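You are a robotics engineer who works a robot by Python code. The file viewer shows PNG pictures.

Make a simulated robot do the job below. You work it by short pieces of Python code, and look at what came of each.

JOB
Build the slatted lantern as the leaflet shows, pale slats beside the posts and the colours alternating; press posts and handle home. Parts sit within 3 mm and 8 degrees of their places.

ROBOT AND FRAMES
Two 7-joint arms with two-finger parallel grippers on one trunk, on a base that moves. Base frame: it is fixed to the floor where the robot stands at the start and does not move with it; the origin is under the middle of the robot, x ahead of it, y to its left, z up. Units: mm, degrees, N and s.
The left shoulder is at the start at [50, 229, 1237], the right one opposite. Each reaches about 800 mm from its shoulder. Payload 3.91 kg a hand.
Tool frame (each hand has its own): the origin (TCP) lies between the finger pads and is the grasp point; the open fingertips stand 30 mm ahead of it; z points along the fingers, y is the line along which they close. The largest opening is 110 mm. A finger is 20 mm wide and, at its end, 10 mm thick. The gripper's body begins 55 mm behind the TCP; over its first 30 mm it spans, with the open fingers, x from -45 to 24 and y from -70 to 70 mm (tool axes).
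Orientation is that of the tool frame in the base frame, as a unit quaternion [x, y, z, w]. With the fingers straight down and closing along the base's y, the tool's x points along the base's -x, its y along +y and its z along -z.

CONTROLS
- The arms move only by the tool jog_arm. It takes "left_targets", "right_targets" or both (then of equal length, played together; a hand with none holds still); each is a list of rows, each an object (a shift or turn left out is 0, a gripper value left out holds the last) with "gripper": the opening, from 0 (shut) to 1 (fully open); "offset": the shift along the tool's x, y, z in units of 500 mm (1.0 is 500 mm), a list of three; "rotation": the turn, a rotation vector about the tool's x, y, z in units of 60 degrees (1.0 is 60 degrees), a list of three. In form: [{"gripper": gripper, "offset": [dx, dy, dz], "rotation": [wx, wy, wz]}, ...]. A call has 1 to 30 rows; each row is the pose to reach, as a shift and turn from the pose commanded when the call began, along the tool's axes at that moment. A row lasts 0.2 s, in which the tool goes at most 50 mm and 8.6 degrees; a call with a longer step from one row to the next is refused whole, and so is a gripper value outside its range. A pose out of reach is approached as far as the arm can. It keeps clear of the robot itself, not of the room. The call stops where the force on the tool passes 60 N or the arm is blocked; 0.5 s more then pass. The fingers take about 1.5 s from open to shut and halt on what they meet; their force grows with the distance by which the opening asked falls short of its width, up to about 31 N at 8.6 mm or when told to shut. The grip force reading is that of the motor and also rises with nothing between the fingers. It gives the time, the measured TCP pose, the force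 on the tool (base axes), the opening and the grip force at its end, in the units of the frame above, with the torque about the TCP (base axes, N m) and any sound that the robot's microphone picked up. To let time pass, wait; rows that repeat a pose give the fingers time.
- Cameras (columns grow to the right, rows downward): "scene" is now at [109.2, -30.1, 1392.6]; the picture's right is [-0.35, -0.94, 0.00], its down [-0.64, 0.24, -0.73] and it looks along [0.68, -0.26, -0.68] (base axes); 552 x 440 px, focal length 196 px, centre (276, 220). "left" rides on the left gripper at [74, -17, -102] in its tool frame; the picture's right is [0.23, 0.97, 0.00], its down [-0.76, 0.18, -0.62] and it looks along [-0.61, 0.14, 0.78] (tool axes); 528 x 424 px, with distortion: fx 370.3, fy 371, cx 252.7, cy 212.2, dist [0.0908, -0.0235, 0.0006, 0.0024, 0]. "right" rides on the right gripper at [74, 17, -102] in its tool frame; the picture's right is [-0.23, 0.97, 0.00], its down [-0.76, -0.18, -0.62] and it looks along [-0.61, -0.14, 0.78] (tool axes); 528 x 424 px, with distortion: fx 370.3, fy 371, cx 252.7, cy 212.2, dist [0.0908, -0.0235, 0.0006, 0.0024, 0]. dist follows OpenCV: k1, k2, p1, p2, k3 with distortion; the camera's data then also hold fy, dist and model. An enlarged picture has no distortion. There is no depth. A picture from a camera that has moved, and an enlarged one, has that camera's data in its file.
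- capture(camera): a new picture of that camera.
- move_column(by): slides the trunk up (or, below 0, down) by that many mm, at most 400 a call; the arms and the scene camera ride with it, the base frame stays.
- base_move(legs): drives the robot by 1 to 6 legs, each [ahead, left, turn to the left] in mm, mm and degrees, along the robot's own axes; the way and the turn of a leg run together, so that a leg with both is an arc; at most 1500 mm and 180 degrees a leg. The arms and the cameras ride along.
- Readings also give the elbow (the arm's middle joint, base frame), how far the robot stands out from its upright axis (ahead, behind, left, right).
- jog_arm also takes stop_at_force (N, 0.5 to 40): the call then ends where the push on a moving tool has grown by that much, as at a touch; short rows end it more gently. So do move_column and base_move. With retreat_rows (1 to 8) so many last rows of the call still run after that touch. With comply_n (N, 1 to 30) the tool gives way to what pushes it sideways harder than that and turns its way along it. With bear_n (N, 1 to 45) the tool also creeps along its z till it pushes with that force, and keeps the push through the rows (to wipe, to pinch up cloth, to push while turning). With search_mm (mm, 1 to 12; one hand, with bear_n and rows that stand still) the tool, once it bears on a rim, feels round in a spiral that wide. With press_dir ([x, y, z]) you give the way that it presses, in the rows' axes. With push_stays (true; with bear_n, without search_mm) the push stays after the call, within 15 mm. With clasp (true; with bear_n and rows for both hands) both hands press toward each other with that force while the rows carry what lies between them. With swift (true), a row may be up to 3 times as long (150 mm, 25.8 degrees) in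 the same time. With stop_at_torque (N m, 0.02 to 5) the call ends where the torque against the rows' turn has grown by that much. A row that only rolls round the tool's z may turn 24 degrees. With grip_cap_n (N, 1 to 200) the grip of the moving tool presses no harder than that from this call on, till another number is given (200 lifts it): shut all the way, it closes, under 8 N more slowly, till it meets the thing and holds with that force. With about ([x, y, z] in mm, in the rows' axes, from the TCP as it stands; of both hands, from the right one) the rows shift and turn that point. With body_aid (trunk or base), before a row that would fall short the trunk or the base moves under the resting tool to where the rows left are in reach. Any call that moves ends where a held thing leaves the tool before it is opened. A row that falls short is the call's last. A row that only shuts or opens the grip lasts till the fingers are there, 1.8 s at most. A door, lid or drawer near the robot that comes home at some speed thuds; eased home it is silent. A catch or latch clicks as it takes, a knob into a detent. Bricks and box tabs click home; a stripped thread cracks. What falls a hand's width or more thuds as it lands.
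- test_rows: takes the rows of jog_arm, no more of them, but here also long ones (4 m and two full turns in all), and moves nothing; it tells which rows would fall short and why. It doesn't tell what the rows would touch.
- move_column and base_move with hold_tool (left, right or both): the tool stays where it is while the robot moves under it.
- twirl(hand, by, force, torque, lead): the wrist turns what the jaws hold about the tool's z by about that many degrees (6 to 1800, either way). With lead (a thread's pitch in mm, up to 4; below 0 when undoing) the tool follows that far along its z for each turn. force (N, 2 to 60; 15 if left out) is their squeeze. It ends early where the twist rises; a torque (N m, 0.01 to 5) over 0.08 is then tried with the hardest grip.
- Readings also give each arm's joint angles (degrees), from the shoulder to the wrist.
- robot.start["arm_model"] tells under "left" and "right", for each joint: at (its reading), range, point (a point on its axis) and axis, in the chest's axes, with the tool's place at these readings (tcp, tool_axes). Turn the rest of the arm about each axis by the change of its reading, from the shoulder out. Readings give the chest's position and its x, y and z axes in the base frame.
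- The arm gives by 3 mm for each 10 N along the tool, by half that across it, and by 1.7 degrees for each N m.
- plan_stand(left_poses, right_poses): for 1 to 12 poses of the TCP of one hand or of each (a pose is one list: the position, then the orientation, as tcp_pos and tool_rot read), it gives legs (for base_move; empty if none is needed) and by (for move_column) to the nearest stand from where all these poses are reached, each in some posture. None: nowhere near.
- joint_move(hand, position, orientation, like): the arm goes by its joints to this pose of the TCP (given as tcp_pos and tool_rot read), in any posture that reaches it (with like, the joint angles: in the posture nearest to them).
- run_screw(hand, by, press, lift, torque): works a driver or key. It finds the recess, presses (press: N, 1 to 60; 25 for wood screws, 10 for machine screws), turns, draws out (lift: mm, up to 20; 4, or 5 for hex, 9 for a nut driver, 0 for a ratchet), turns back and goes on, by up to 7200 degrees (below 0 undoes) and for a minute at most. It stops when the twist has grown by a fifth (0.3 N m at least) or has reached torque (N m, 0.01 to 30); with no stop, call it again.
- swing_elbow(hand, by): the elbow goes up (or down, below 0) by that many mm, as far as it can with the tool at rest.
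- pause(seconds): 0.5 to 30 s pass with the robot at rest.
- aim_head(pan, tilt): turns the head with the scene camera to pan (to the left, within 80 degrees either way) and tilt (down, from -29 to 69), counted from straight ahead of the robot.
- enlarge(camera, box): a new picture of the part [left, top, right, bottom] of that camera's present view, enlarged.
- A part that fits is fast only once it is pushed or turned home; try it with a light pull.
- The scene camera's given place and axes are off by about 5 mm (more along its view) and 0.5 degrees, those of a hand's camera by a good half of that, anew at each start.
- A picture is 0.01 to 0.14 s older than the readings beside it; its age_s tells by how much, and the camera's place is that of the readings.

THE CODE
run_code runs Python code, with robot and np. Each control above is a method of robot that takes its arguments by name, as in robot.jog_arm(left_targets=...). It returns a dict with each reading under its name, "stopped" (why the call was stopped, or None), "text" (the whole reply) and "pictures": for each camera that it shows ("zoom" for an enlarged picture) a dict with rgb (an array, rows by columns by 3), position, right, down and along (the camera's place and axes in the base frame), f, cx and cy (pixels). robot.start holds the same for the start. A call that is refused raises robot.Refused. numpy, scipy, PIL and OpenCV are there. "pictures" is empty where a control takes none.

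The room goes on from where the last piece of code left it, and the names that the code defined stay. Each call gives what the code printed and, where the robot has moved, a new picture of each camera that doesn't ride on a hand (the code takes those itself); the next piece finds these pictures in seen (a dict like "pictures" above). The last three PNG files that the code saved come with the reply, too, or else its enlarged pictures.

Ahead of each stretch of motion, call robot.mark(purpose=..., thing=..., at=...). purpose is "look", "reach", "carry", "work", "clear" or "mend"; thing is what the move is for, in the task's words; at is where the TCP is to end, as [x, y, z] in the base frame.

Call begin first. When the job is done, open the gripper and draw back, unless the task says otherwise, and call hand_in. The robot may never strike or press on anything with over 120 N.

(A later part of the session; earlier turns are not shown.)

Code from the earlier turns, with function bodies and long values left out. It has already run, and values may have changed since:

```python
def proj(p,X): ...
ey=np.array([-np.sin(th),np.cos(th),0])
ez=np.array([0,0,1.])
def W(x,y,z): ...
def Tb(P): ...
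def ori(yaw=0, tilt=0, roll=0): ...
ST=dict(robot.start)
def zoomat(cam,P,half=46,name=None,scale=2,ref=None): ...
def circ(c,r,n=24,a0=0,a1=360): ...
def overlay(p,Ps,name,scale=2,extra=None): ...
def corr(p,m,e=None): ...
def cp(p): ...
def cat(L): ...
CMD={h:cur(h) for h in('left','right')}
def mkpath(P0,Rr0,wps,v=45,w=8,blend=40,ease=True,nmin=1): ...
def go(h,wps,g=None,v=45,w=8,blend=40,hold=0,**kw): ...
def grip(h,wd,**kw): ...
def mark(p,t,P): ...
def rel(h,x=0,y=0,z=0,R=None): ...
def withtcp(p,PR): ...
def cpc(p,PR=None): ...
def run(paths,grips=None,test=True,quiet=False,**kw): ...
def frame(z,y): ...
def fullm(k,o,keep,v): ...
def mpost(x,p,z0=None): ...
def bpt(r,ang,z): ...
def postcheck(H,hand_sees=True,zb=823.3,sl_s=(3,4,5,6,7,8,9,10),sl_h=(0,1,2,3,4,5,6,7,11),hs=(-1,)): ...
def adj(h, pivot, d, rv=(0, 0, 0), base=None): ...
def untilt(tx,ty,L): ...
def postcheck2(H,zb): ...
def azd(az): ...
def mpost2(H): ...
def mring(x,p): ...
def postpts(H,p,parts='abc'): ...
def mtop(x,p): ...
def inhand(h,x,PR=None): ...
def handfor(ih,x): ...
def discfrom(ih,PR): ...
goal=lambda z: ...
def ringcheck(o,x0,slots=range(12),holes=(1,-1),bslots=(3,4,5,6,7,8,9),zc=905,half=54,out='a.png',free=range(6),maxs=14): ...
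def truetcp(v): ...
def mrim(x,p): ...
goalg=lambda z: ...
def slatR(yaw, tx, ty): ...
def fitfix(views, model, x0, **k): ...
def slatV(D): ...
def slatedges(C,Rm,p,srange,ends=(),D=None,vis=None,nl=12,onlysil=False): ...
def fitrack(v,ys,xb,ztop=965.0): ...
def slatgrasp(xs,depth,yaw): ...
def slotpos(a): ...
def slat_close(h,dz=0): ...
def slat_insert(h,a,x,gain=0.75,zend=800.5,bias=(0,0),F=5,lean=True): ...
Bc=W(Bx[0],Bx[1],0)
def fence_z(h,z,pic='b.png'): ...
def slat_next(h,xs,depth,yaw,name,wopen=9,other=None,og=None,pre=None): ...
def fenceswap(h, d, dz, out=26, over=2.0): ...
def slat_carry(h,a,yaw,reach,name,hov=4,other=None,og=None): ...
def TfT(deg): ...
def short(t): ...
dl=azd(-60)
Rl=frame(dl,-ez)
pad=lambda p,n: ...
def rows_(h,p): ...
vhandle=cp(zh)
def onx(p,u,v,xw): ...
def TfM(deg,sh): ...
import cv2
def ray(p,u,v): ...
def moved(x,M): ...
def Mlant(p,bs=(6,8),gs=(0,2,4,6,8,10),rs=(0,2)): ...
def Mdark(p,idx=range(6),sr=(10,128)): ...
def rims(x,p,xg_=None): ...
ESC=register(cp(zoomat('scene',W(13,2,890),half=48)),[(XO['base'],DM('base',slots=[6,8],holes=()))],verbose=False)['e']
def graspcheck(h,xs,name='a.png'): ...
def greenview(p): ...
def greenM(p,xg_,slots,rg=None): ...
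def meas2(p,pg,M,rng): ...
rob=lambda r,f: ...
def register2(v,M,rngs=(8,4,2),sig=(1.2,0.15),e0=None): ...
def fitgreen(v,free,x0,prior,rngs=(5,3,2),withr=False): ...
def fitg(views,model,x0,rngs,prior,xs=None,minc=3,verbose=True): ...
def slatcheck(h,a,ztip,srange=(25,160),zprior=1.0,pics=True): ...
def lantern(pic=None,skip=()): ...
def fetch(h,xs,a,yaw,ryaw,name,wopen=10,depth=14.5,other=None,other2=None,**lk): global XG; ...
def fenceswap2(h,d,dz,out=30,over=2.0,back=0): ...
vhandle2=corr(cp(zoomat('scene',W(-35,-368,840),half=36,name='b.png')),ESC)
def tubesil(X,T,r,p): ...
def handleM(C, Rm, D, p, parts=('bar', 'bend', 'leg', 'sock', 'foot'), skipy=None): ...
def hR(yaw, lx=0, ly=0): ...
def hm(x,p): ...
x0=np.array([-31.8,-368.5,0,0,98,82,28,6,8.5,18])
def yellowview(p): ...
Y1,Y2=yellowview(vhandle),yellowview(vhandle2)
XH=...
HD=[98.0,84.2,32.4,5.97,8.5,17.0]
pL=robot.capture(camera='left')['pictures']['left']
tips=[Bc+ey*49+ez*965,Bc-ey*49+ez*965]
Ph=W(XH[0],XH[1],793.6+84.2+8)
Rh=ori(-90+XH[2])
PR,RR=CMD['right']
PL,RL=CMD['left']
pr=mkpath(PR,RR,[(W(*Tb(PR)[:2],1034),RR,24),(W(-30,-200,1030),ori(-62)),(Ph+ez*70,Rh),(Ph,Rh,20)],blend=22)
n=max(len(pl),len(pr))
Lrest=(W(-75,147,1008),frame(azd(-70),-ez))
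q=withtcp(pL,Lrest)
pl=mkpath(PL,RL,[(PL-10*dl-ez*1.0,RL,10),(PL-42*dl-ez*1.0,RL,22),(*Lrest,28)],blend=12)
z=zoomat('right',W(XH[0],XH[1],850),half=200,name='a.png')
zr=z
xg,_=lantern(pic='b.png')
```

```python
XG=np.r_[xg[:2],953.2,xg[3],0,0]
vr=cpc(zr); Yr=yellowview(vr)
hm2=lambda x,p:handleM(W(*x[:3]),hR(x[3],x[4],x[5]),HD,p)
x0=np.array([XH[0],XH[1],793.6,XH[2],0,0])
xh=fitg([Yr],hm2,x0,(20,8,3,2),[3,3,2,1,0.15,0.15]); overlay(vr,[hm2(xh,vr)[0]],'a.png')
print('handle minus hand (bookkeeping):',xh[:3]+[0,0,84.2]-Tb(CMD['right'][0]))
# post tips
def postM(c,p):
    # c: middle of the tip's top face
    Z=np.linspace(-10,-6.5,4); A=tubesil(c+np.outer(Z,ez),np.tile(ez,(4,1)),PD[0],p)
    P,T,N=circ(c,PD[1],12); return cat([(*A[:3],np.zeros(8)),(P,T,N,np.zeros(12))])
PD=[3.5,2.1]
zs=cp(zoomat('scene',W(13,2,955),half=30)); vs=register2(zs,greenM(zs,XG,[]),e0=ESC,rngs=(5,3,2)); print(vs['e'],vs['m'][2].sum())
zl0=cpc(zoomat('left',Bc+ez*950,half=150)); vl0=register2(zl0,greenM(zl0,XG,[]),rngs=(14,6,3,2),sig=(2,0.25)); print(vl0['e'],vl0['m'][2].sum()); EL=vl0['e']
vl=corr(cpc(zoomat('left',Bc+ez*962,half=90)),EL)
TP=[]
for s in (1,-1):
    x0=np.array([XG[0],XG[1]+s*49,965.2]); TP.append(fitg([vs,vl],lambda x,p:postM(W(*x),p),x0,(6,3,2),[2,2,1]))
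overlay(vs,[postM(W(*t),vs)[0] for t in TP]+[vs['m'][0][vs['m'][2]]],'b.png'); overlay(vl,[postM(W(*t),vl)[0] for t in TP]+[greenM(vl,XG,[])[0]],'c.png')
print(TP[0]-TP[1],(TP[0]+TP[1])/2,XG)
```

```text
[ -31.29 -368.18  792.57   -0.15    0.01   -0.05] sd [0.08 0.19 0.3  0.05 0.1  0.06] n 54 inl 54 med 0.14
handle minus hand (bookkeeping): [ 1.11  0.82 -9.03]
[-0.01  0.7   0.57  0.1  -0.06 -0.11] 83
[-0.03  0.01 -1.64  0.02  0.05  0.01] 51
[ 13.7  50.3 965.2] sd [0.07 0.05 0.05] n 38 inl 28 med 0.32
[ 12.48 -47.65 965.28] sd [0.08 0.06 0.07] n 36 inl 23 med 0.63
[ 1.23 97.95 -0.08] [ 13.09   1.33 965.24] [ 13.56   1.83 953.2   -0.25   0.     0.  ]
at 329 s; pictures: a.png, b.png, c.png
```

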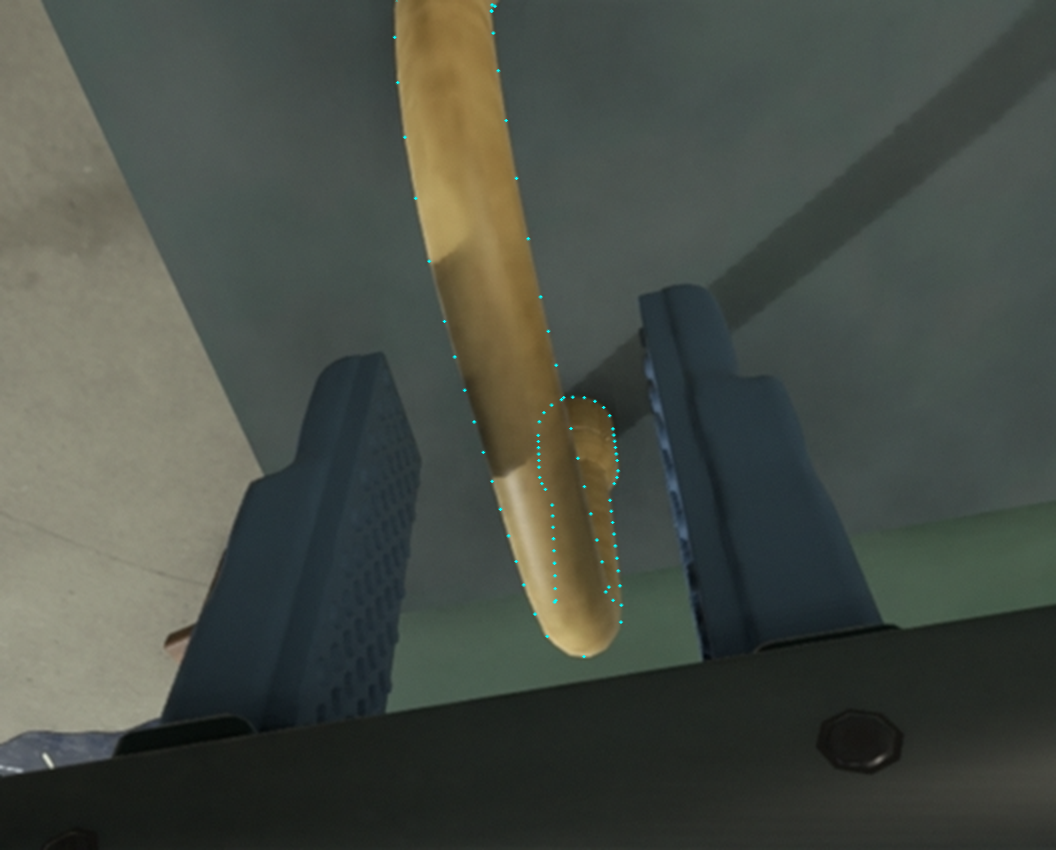

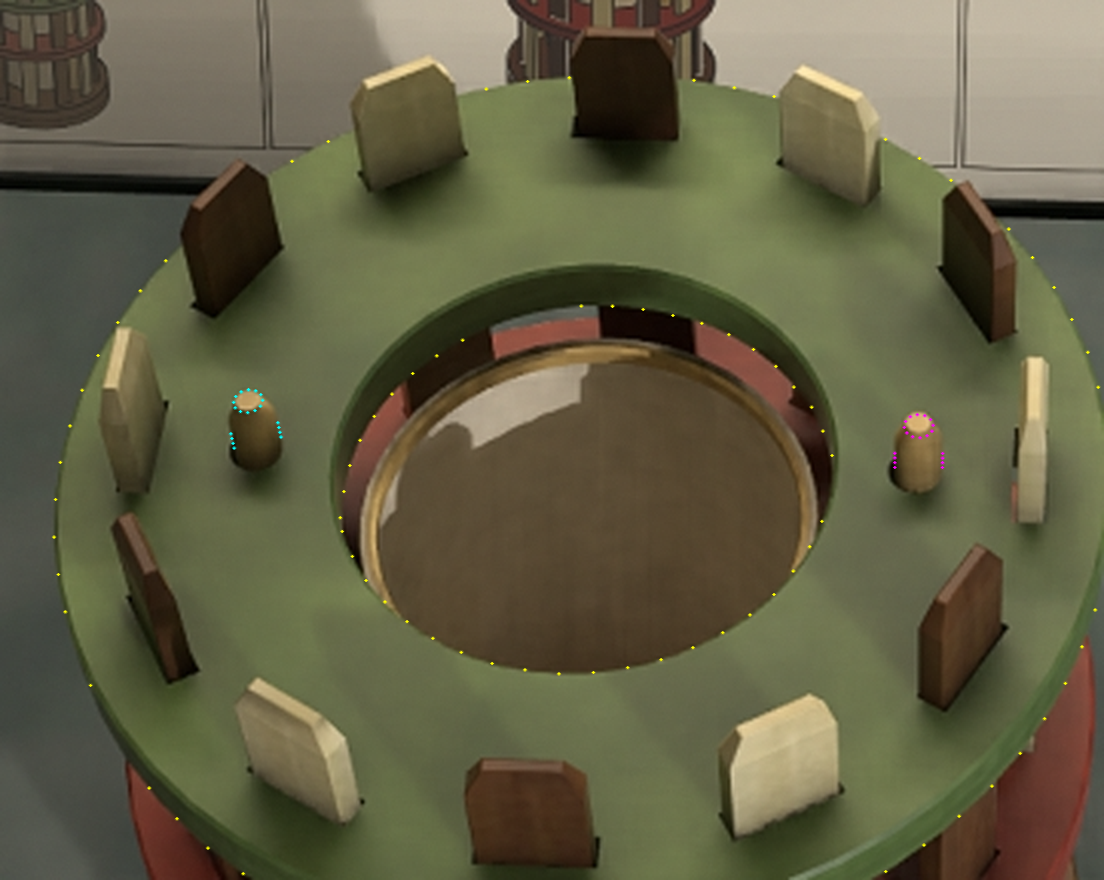

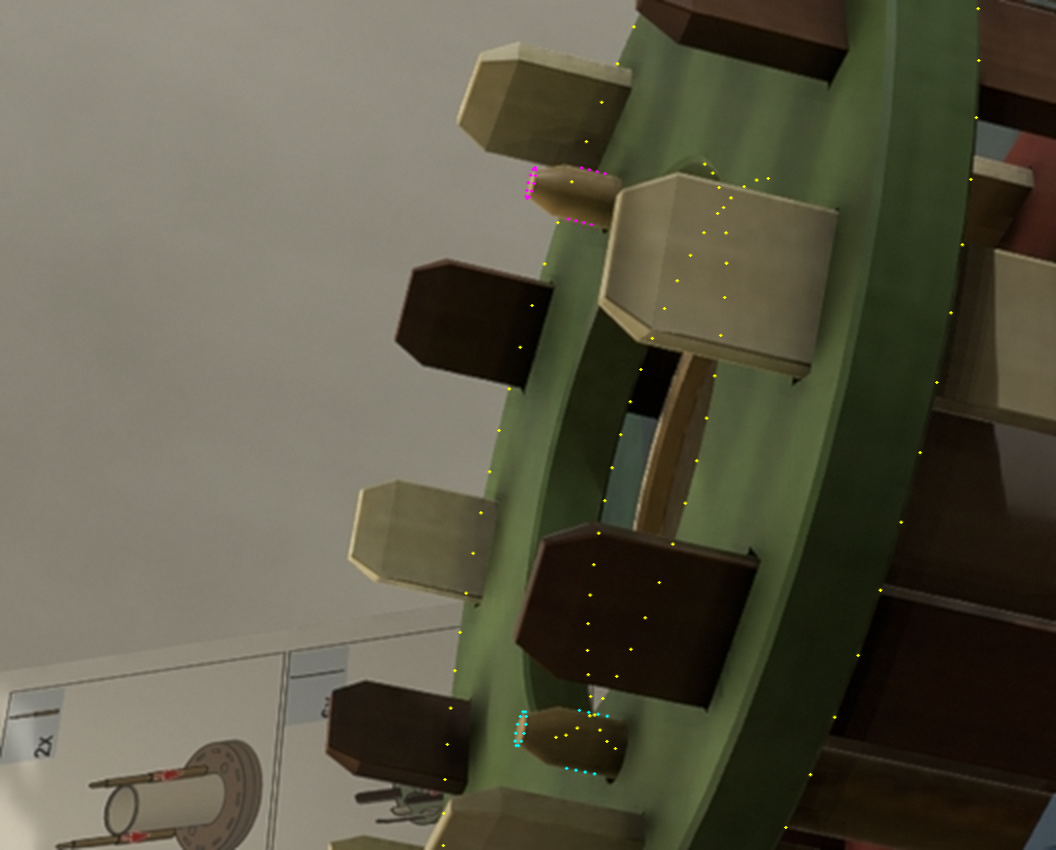

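```python
TC=(TP[0]+TP[1])/2; TY=-np.degrees(np.arctan2((TP[0]-TP[1])[0],98.0)); print(TC,TY)
o=run({'right':[rel('right',0.9,0.6,0)]*3},{'right':0},test=False,quiet=True)
if ST['right_grasp_force']<20: o=grip('right',0,quiet=True)
print('w',ST['right_gripper_width'],'g',ST['right_grasp_force'],'F',ST['right_contact_force'],ST['right_wrist_torque'])
assert 7<ST['right_gripper_width']<13
zr=zoomat('right',W(XH[0],XH[1],850),half=200); vr=cpc(zr)
xh2=fitg([yellowview(vr)],hm2,xh+[0,0,0,0,0,0],(14,6,3,2),[3,3,2,1,1,1]); overlay(vr,[hm2(xh2,vr)[0]],'a.png')
print('feet minus hand',xh2[:3]-Tb(CMD['right'][0]))
```

```text
[ 13.09   1.33 965.24] -0.7162159924537707
w 10.4 g 31.0 F [-0.1, 0.4, -0.1] [0.04, 0.01, 0.03]
[ -32.14 -367.52  792.35   -0.14   -0.07    0.5 ] sd [0.5  0.3  0.56 0.11 0.53 0.34] n 30 inl 27 med 0.13
feet minus hand [ -0.64   0.88 -93.45]
at 329 s; pictures: scene, a.png
```

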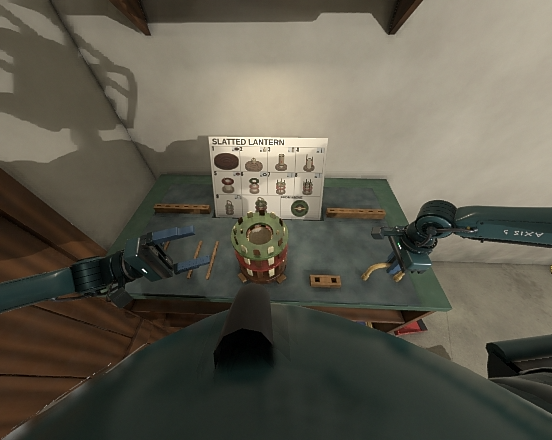

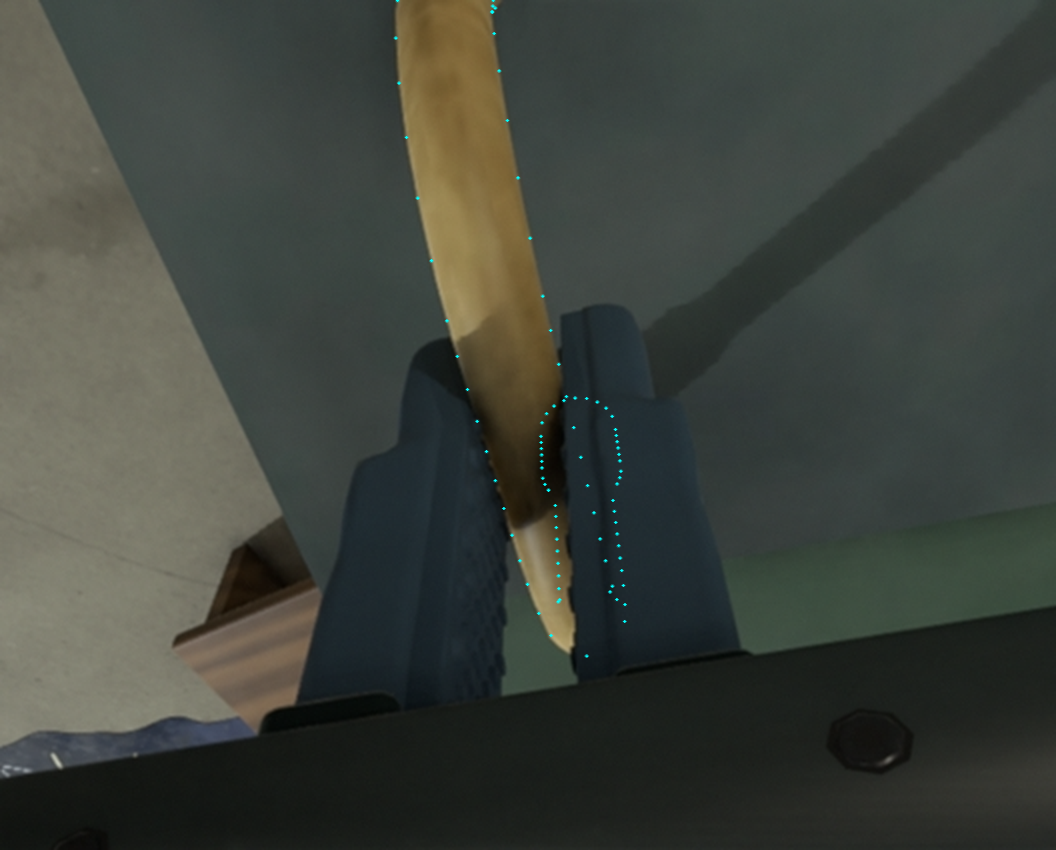

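```python
P0,R0_=CMD['right']; Rt=ori(-90+TY-0.06); Pt=W(TC[0]+0.3,TC[1]-0.8,970+93.4)
mark('carry','handle',Pt-ez*17)
o=go('right',[(P0+ez*70,R0_,24),(W(-8,-190,1094),Rt),(Pt+ez*32,Rt),(Pt+ez*10,Rt,14),(Pt,Rt,7)],blend=22)
def handlecheck(zfeet,pics=True,parts=('bend','leg','sock','foot')):
    zs=cp(zoomat('scene',W(13,2,985),half=44)); vs=register2(zs,greenM(zs,XG,[]),e0=ESC,rngs=(5,3,2))
    zl0=cpc(zoomat('left',Bc+ez*985,half=150)); vl=register2(zl0,greenM(zl0,XG,[]),rngs=(8,4,2),sig=(1,0.15),e0=EL)
    print('reg',vs['e'],vs['m'][2].sum(),vl['e'],vl['m'][2].sum())
    m=lambda x,p:handleM(W(*x[:3]),hR(x[3],x[4],x[5]),HD,p,parts)
    x0=np.array([TC[0],TC[1],zfeet,TY,0,0])
    x=fitg([yellowview(vs),yellowview(vl)],m,x0,(12,6,3,2),[3,3,2,1.5,1.5,1.5])
    if pics: overlay(vs,[m(x,vs)[0]]+[postM(W(*t),vs)[0] for t in TP],'a.png'); overlay(vl,[m(x,vl)[0]]+[postM(W(*t),vl)[0] for t in TP],'b.png')
    Rm=hR(*x[3:6])
    for s,t in zip((1,-1),TP): print('foot minus tip',s,(Tb(W(*x[:3])+s*49*Rm[:,1])-t).round(2))
    return x
xh=handlecheck(970)
```

```text
err right [-0.18 -1.38 -0.5 ] [0.   0.   0.11]
t=333.1 stopped=None
 right: T[  13.21   -0.85 1062.9 ] F[ 0.  -0.5 -1.1] Tq[ 0.02 -0.02  0.  ] w=10.3 g=31.2 q=[ 102.   13. -102.   93.  -79.   80.   -4.] el=[ -31. -295. 1302.]
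reg [-0.01  0.38  0.19  0.06 -0.05 -0.12] 85 [-0.14  0.29 -2.   -0.    0.04  0.04] 46
[ 12.04  -0.82 970.2   -0.99  -0.23   0.52] sd [0.06 0.03 0.05 0.04 0.05 0.07] n 206 inl 195 med 0.25
foot minus tip 1 [-0.82 -2.13  4.8 ]
foot minus tip -1 [-1.28 -2.16  5.13]
at 333 s; pictures: scene, a.png, b.png
```

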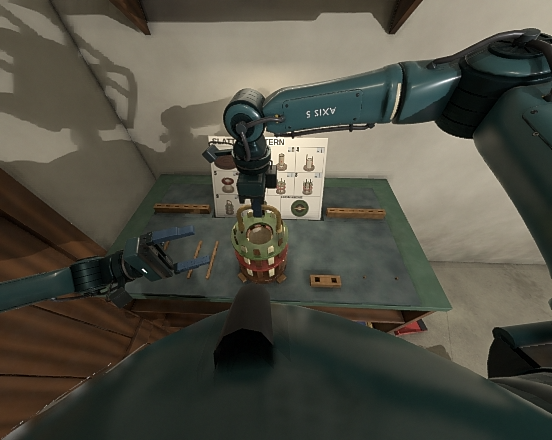

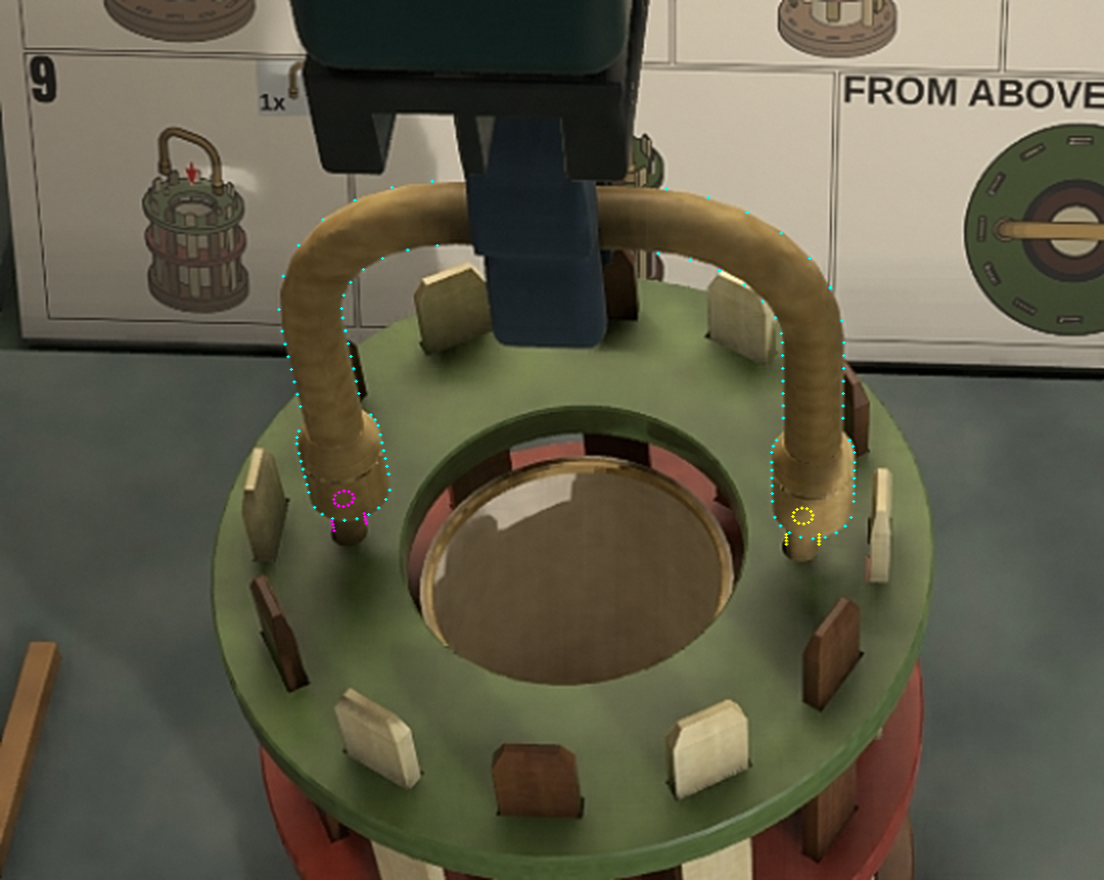

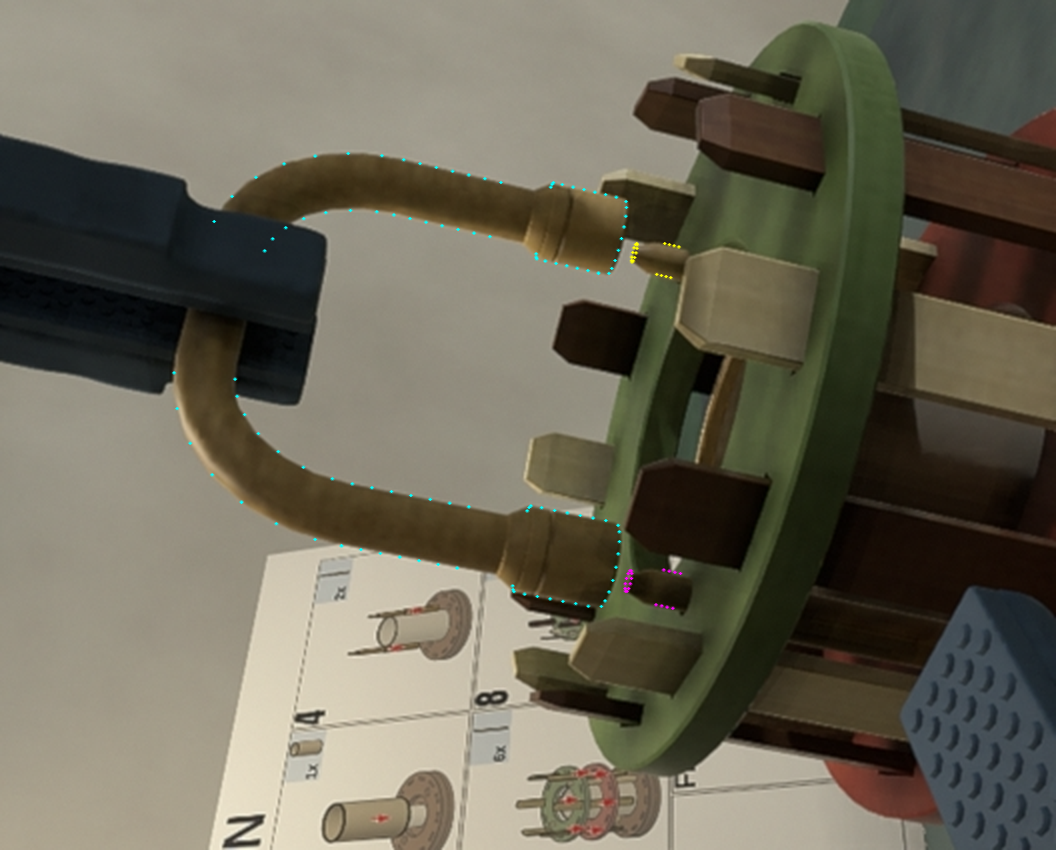

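```python
piv=W(*xh[:3]); e=(TC[:2]-xh[:2])*0.85; rv=np.array([-xh[4],-xh[5],TY-xh[3]])*0.8
p=[adj('right',piv,(e[0]*s,e[1]*s,z-xh[2]),rv*s) for s,z in [(0.6,969),(1,967.6),(1,966.2),(1,964.5),(1,962.5),(1,960.5),(1,958.5)]]
o=run({'right':p},stop_at_force=4)
xh=handlecheck(959.5,parts=('bend','leg','sock'))
```

```text
err right [ 0.76 -1.65 -0.11] [-0.14  0.27 -0.11]
t=334.9 stopped=None
 right: T[  14.36    0.4  1051.6 ] F[ 0.1 -0.2  0.5] Tq[-0.01 -0.03  0.02] w=10.3 g=31.7 q=[ 100.   13. -103.   92.  -80.   79.   -4.] el=[ -30. -290. 1295.]
reg [-0.02  0.08  0.4   0.03 -0.05 -0.11] 82 [-0.21  0.22 -1.8  -0.01  0.05  0.05] 46
[ 13.03   1.76 958.02  -0.99  -0.12   0.57] sd [0.08 0.06 0.08 0.05 0.09 0.1 ] n 148 inl 138 med 0.24
foot minus tip 1 [ 0.18  0.45 -7.29]
foot minus tip -1 [-0.29  0.42 -7.14]
at 335 s; pictures: scene, a.png, b.png
```

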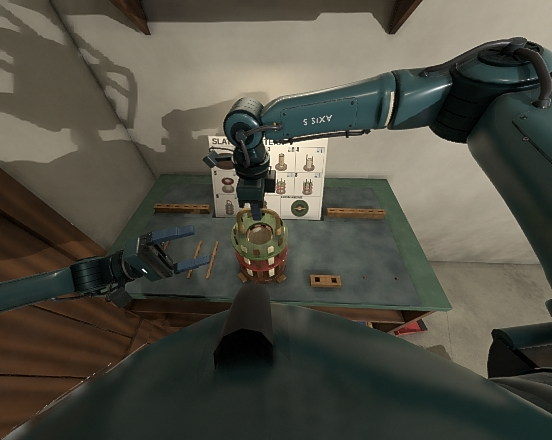

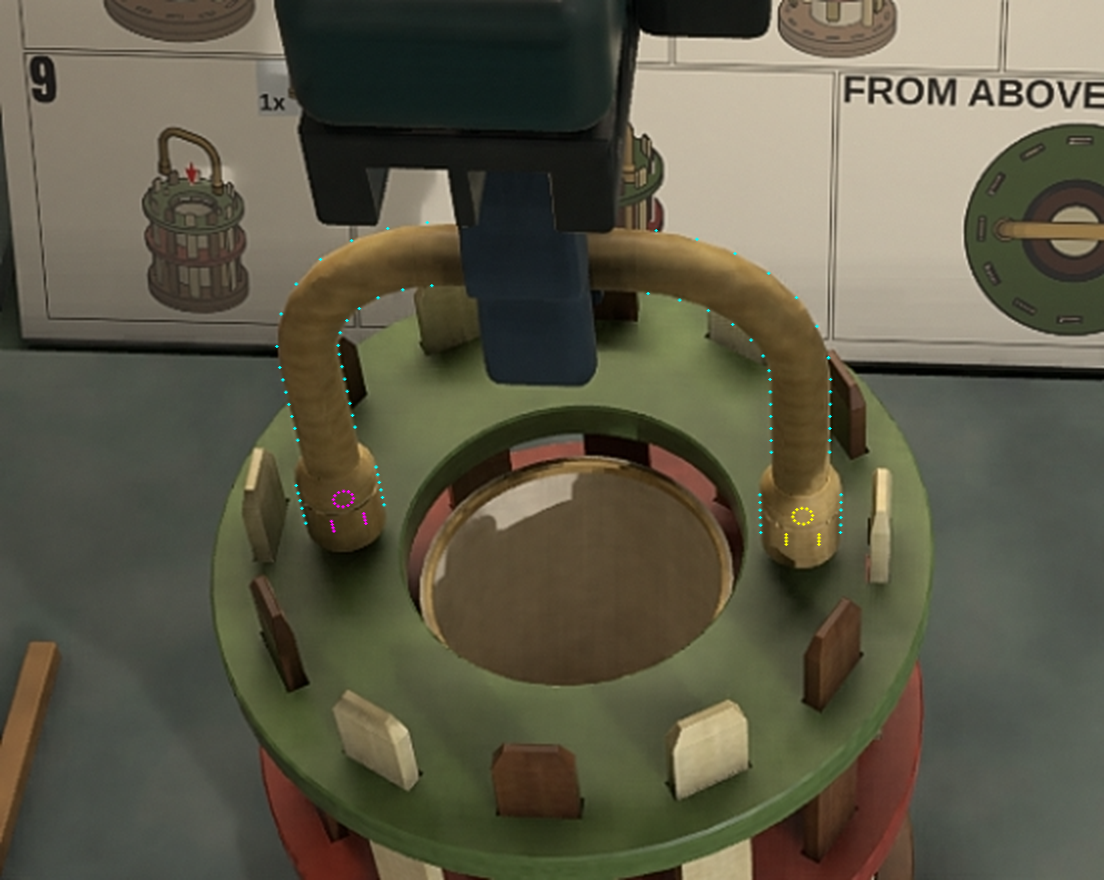

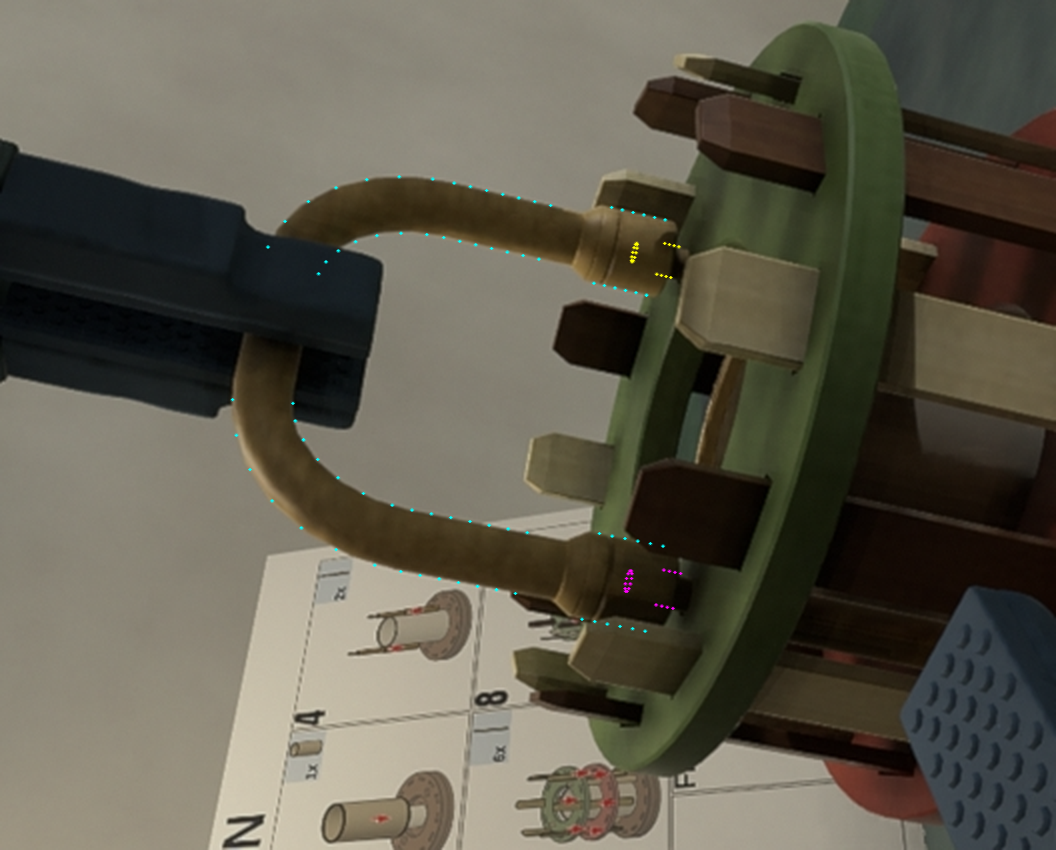

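```python
mark('work','handle',CMD['right'][0]-ez*4.8)
Pseat=(CMD['right'][0]-ez*4.8,CMD['right'][1])
p=[rel('right',0,-0.2,-d) for d in (1.5,3,4.5,6,7.5,9,10.5,12,13,13,13)]
o=run({'right':p},stop_at_force=30)
xh=handlecheck(953.5,parts=('bend','leg','sock'))
```

```text
err right [-1.2  -0.29  8.69] [ 0.06 -0.31 -0.35]
t=337.3 stopped=None
 right: T[  12.4     1.57 1047.4 ] F[ 0.5 -2.4 17.4] Tq[-0.04  0.    0.01] w=10.3 g=31.4 q=[ 100.   13. -104.   93.  -81.   78.   -3.] el=[ -30. -293. 1293.]
 left_mean force: [-0.05, 0.11, -0.11]
 right_mean force: [0.93, -2.26, 16.62]
 | heard: snap
reg [-0.04  0.29  0.4   0.04 -0.05 -0.12] 83 [ 0.12 -0.31 -2.1   0.08  0.    0.07] 46
[ 13.36   1.46 954.23  -1.08   0.01   0.05] sd [0.09 0.06 0.08 0.06 0.1  0.1 ] n 144 inl 135 med 0.24
foot minus tip 1 [  0.58   0.15 -10.96]
foot minus tip -1 [ -0.04   0.12 -11.06]
at 337 s; pictures: scene, a.png, b.png
```

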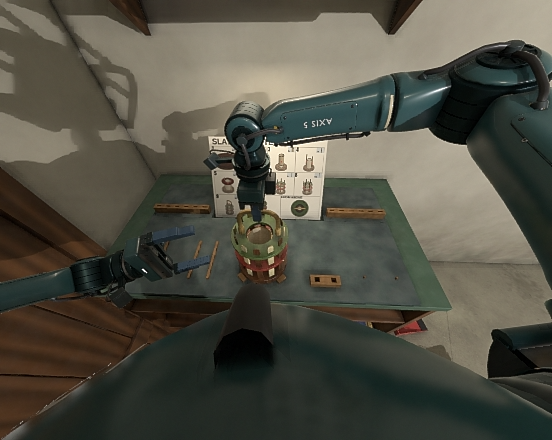

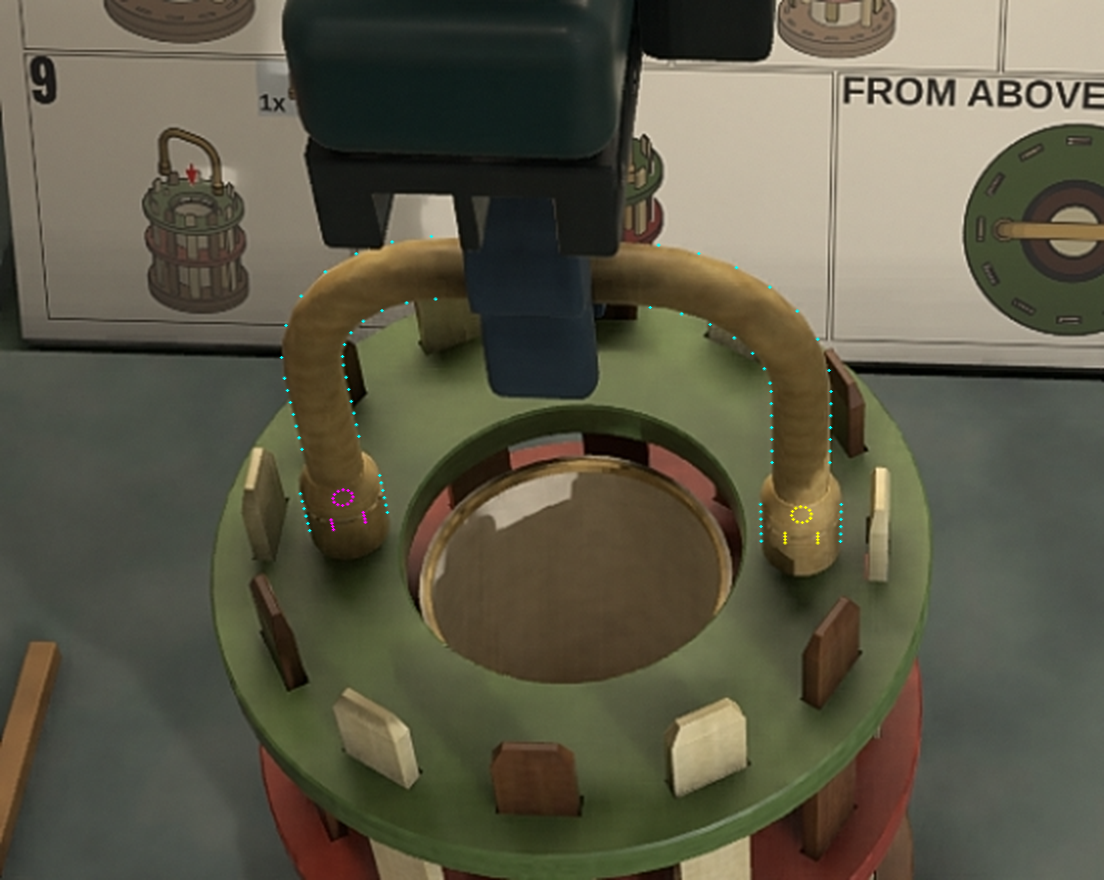

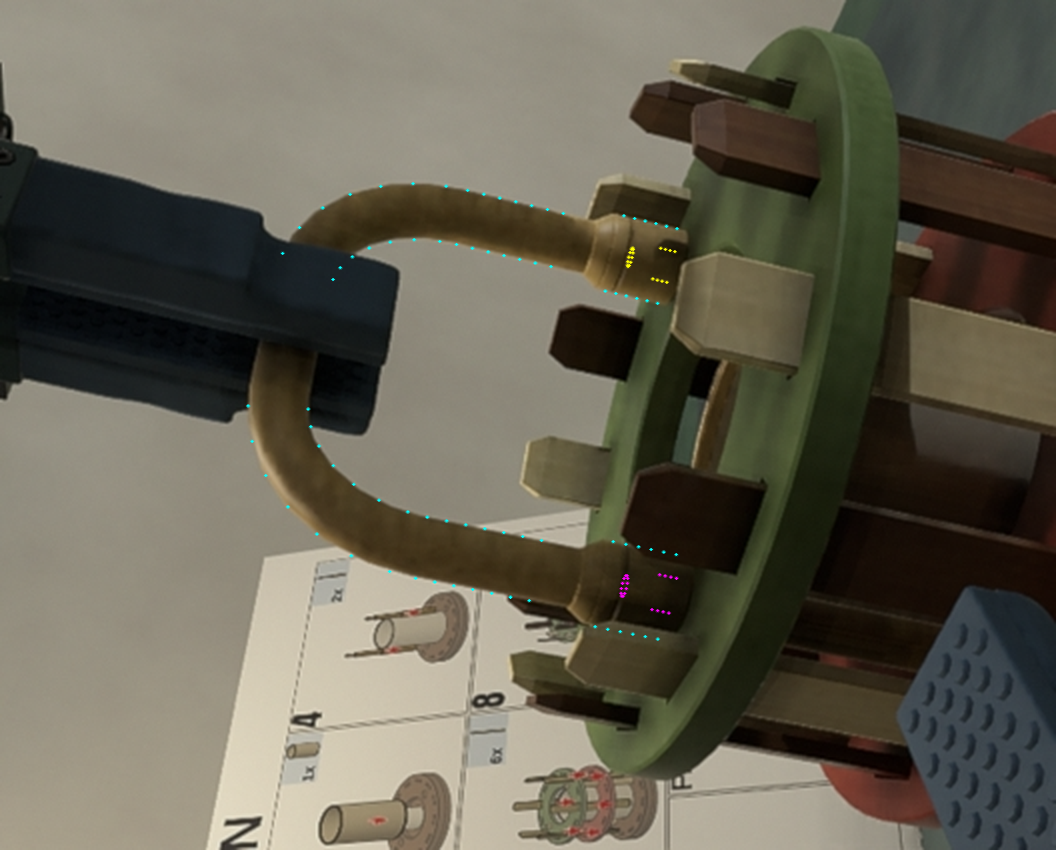

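```python
print([l for l in o['text'].split('\n') if 'heard' in l])
p=[rel('right',0,0,d) for d in (3,6,8.5,10,10.8,10.8,10.8,10.8)]
o=run({'right':p})
xh=handlecheck(954.2,parts=('bend','leg','sock'))
```

```text
['heard: snap']
 err right [-0.91  0.56 -1.41] [-0.15  0.11 -0.11]
t=339.0 stopped=None
 right: T[  12.7     2.41 1048.1 ] F[-0.6 -0.4 -5.1] Tq[-0.06 -0.03 -0.05] w=10.3 g=31.0 q=[ 100.   12. -103.   92.  -81.   79.   -3.] el=[ -30. -292. 1295.]
 left_mean force: [0.08, -0.09, 0.04]
 right_mean force: [0.02, -0.36, -4.96]
reg [ 0.65  0.35  0.36  0.02 -0.04 -0.05] 84 [-0.39 -0.29 -1.22  0.    0.12  0.13] 46
[ 13.32   1.46 954.33  -1.    -0.19   0.09] sd [0.09 0.06 0.08 0.06 0.1  0.1 ] n 145 inl 140 med 0.23
foot minus tip 1 [  0.48   0.15 -11.03]
foot minus tip -1 [ -0.02   0.12 -10.78]
at 339 s; pictures: scene, a.png, b.png
```

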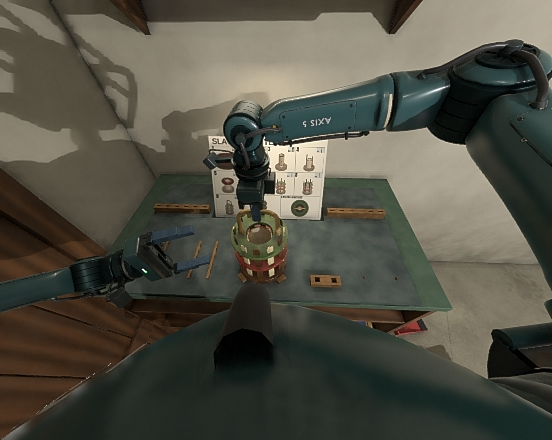

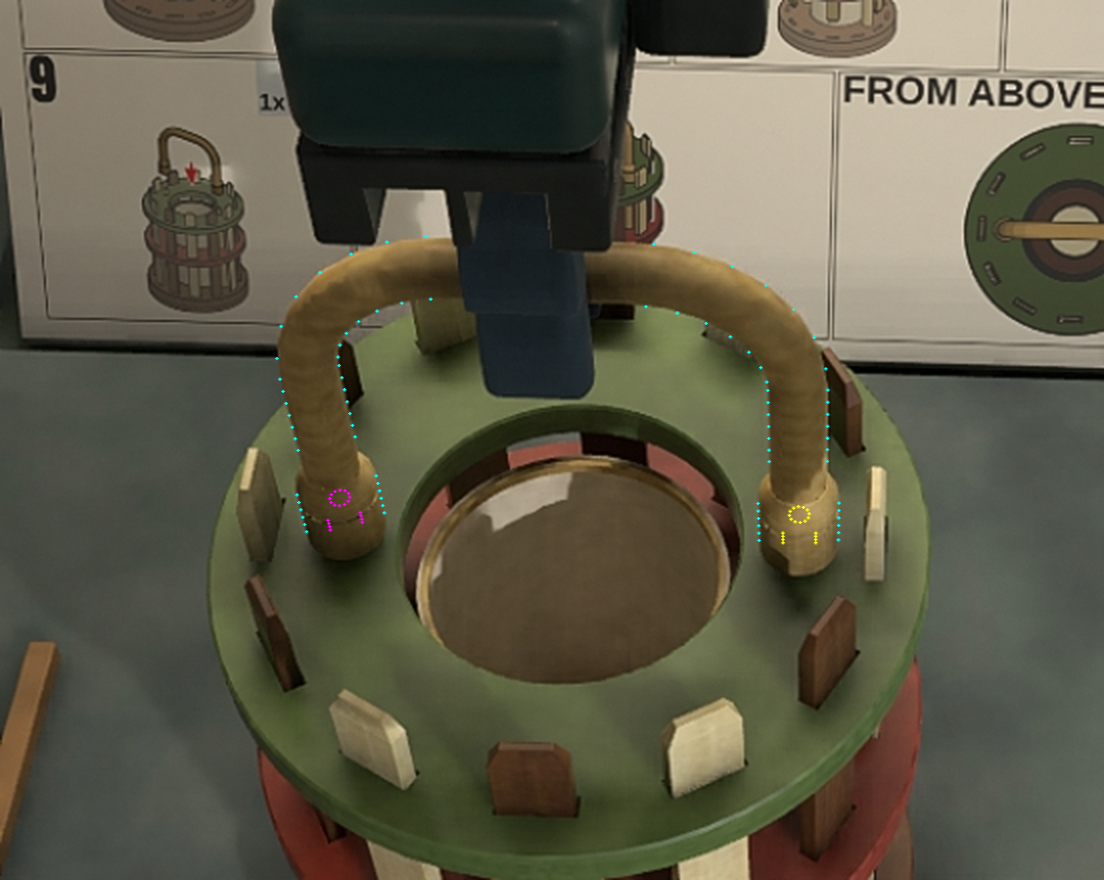

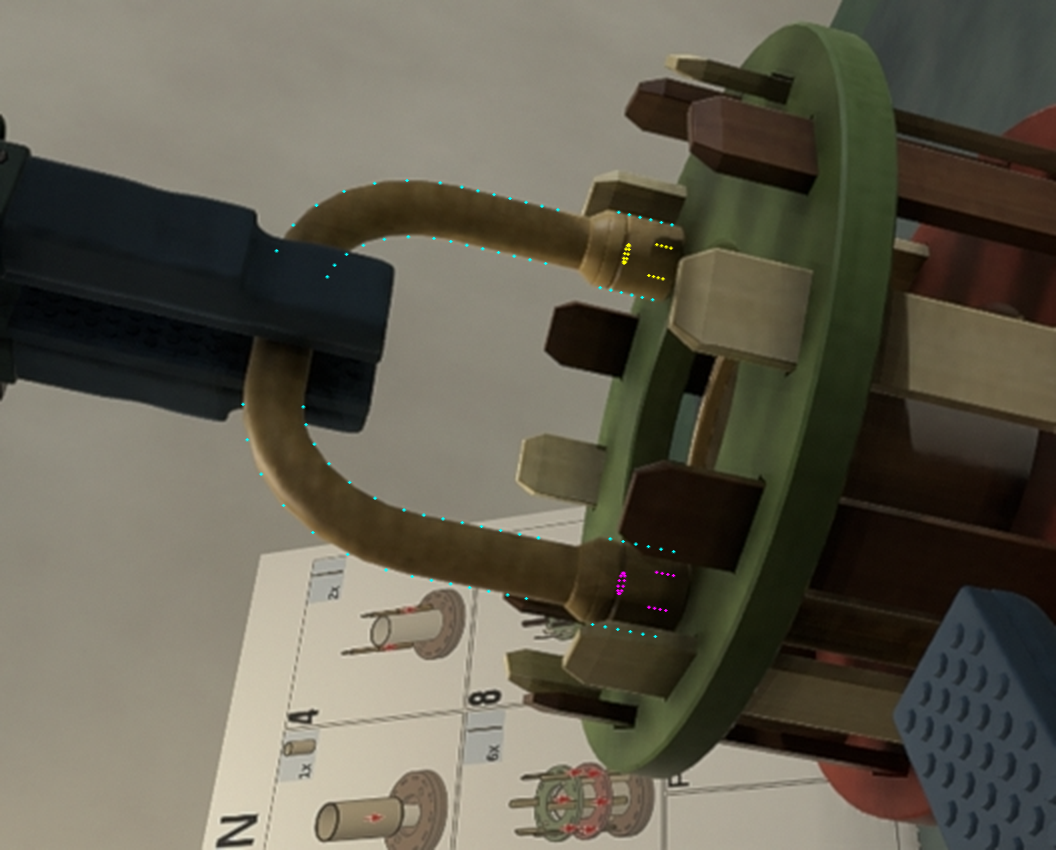

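```python
P0,R0_=CMD['right']; Pe=W(-40,-230,1100)
mark('clear','handle',Pe)
o=run({'right':[rel('right',0,0,-1.2),rel('right',0,0,-2.4)]},quiet=True); print(ST['right_contact_force'])
grip('right',30,quiet=True); print(ST['right_contact_force'],ST['right_gripper_width'])
P0,R0_=CMD['right']
o=go('right',[(P0+ez*62,R0_,24),(Pe,R0_)],g=[30,110],blend=18)
xg,_=lantern()
zf=zoomat('scene',W(13,2,925),half=62,name='a.png')
zl=zoomat('left',Bc+ez*950,half=230,name='b.png')
```

```text
[0.0, -1.4, -2.1]
[0.1, -0.4, -0.9] 29.4
 err right [-1.38 -2.52  0.2 ] [ 0.07 -0.15 -0.11]
t=342.5 stopped=None
 right: T[ -41.38 -232.52 1100.2 ] F[-0.3 -0.4  0.5] Tq[0.   0.02 0.02] w=109.6 g=0.1 q=[ 110.   60. -103.  129.  -80.   87.  -14.] el=[-135. -518. 1299.]
green [ -0.11   1.02 953.48   0.05  -0.11   0.05] 88 / 120
at 343 s; pictures: scene, a.png, b.png
```

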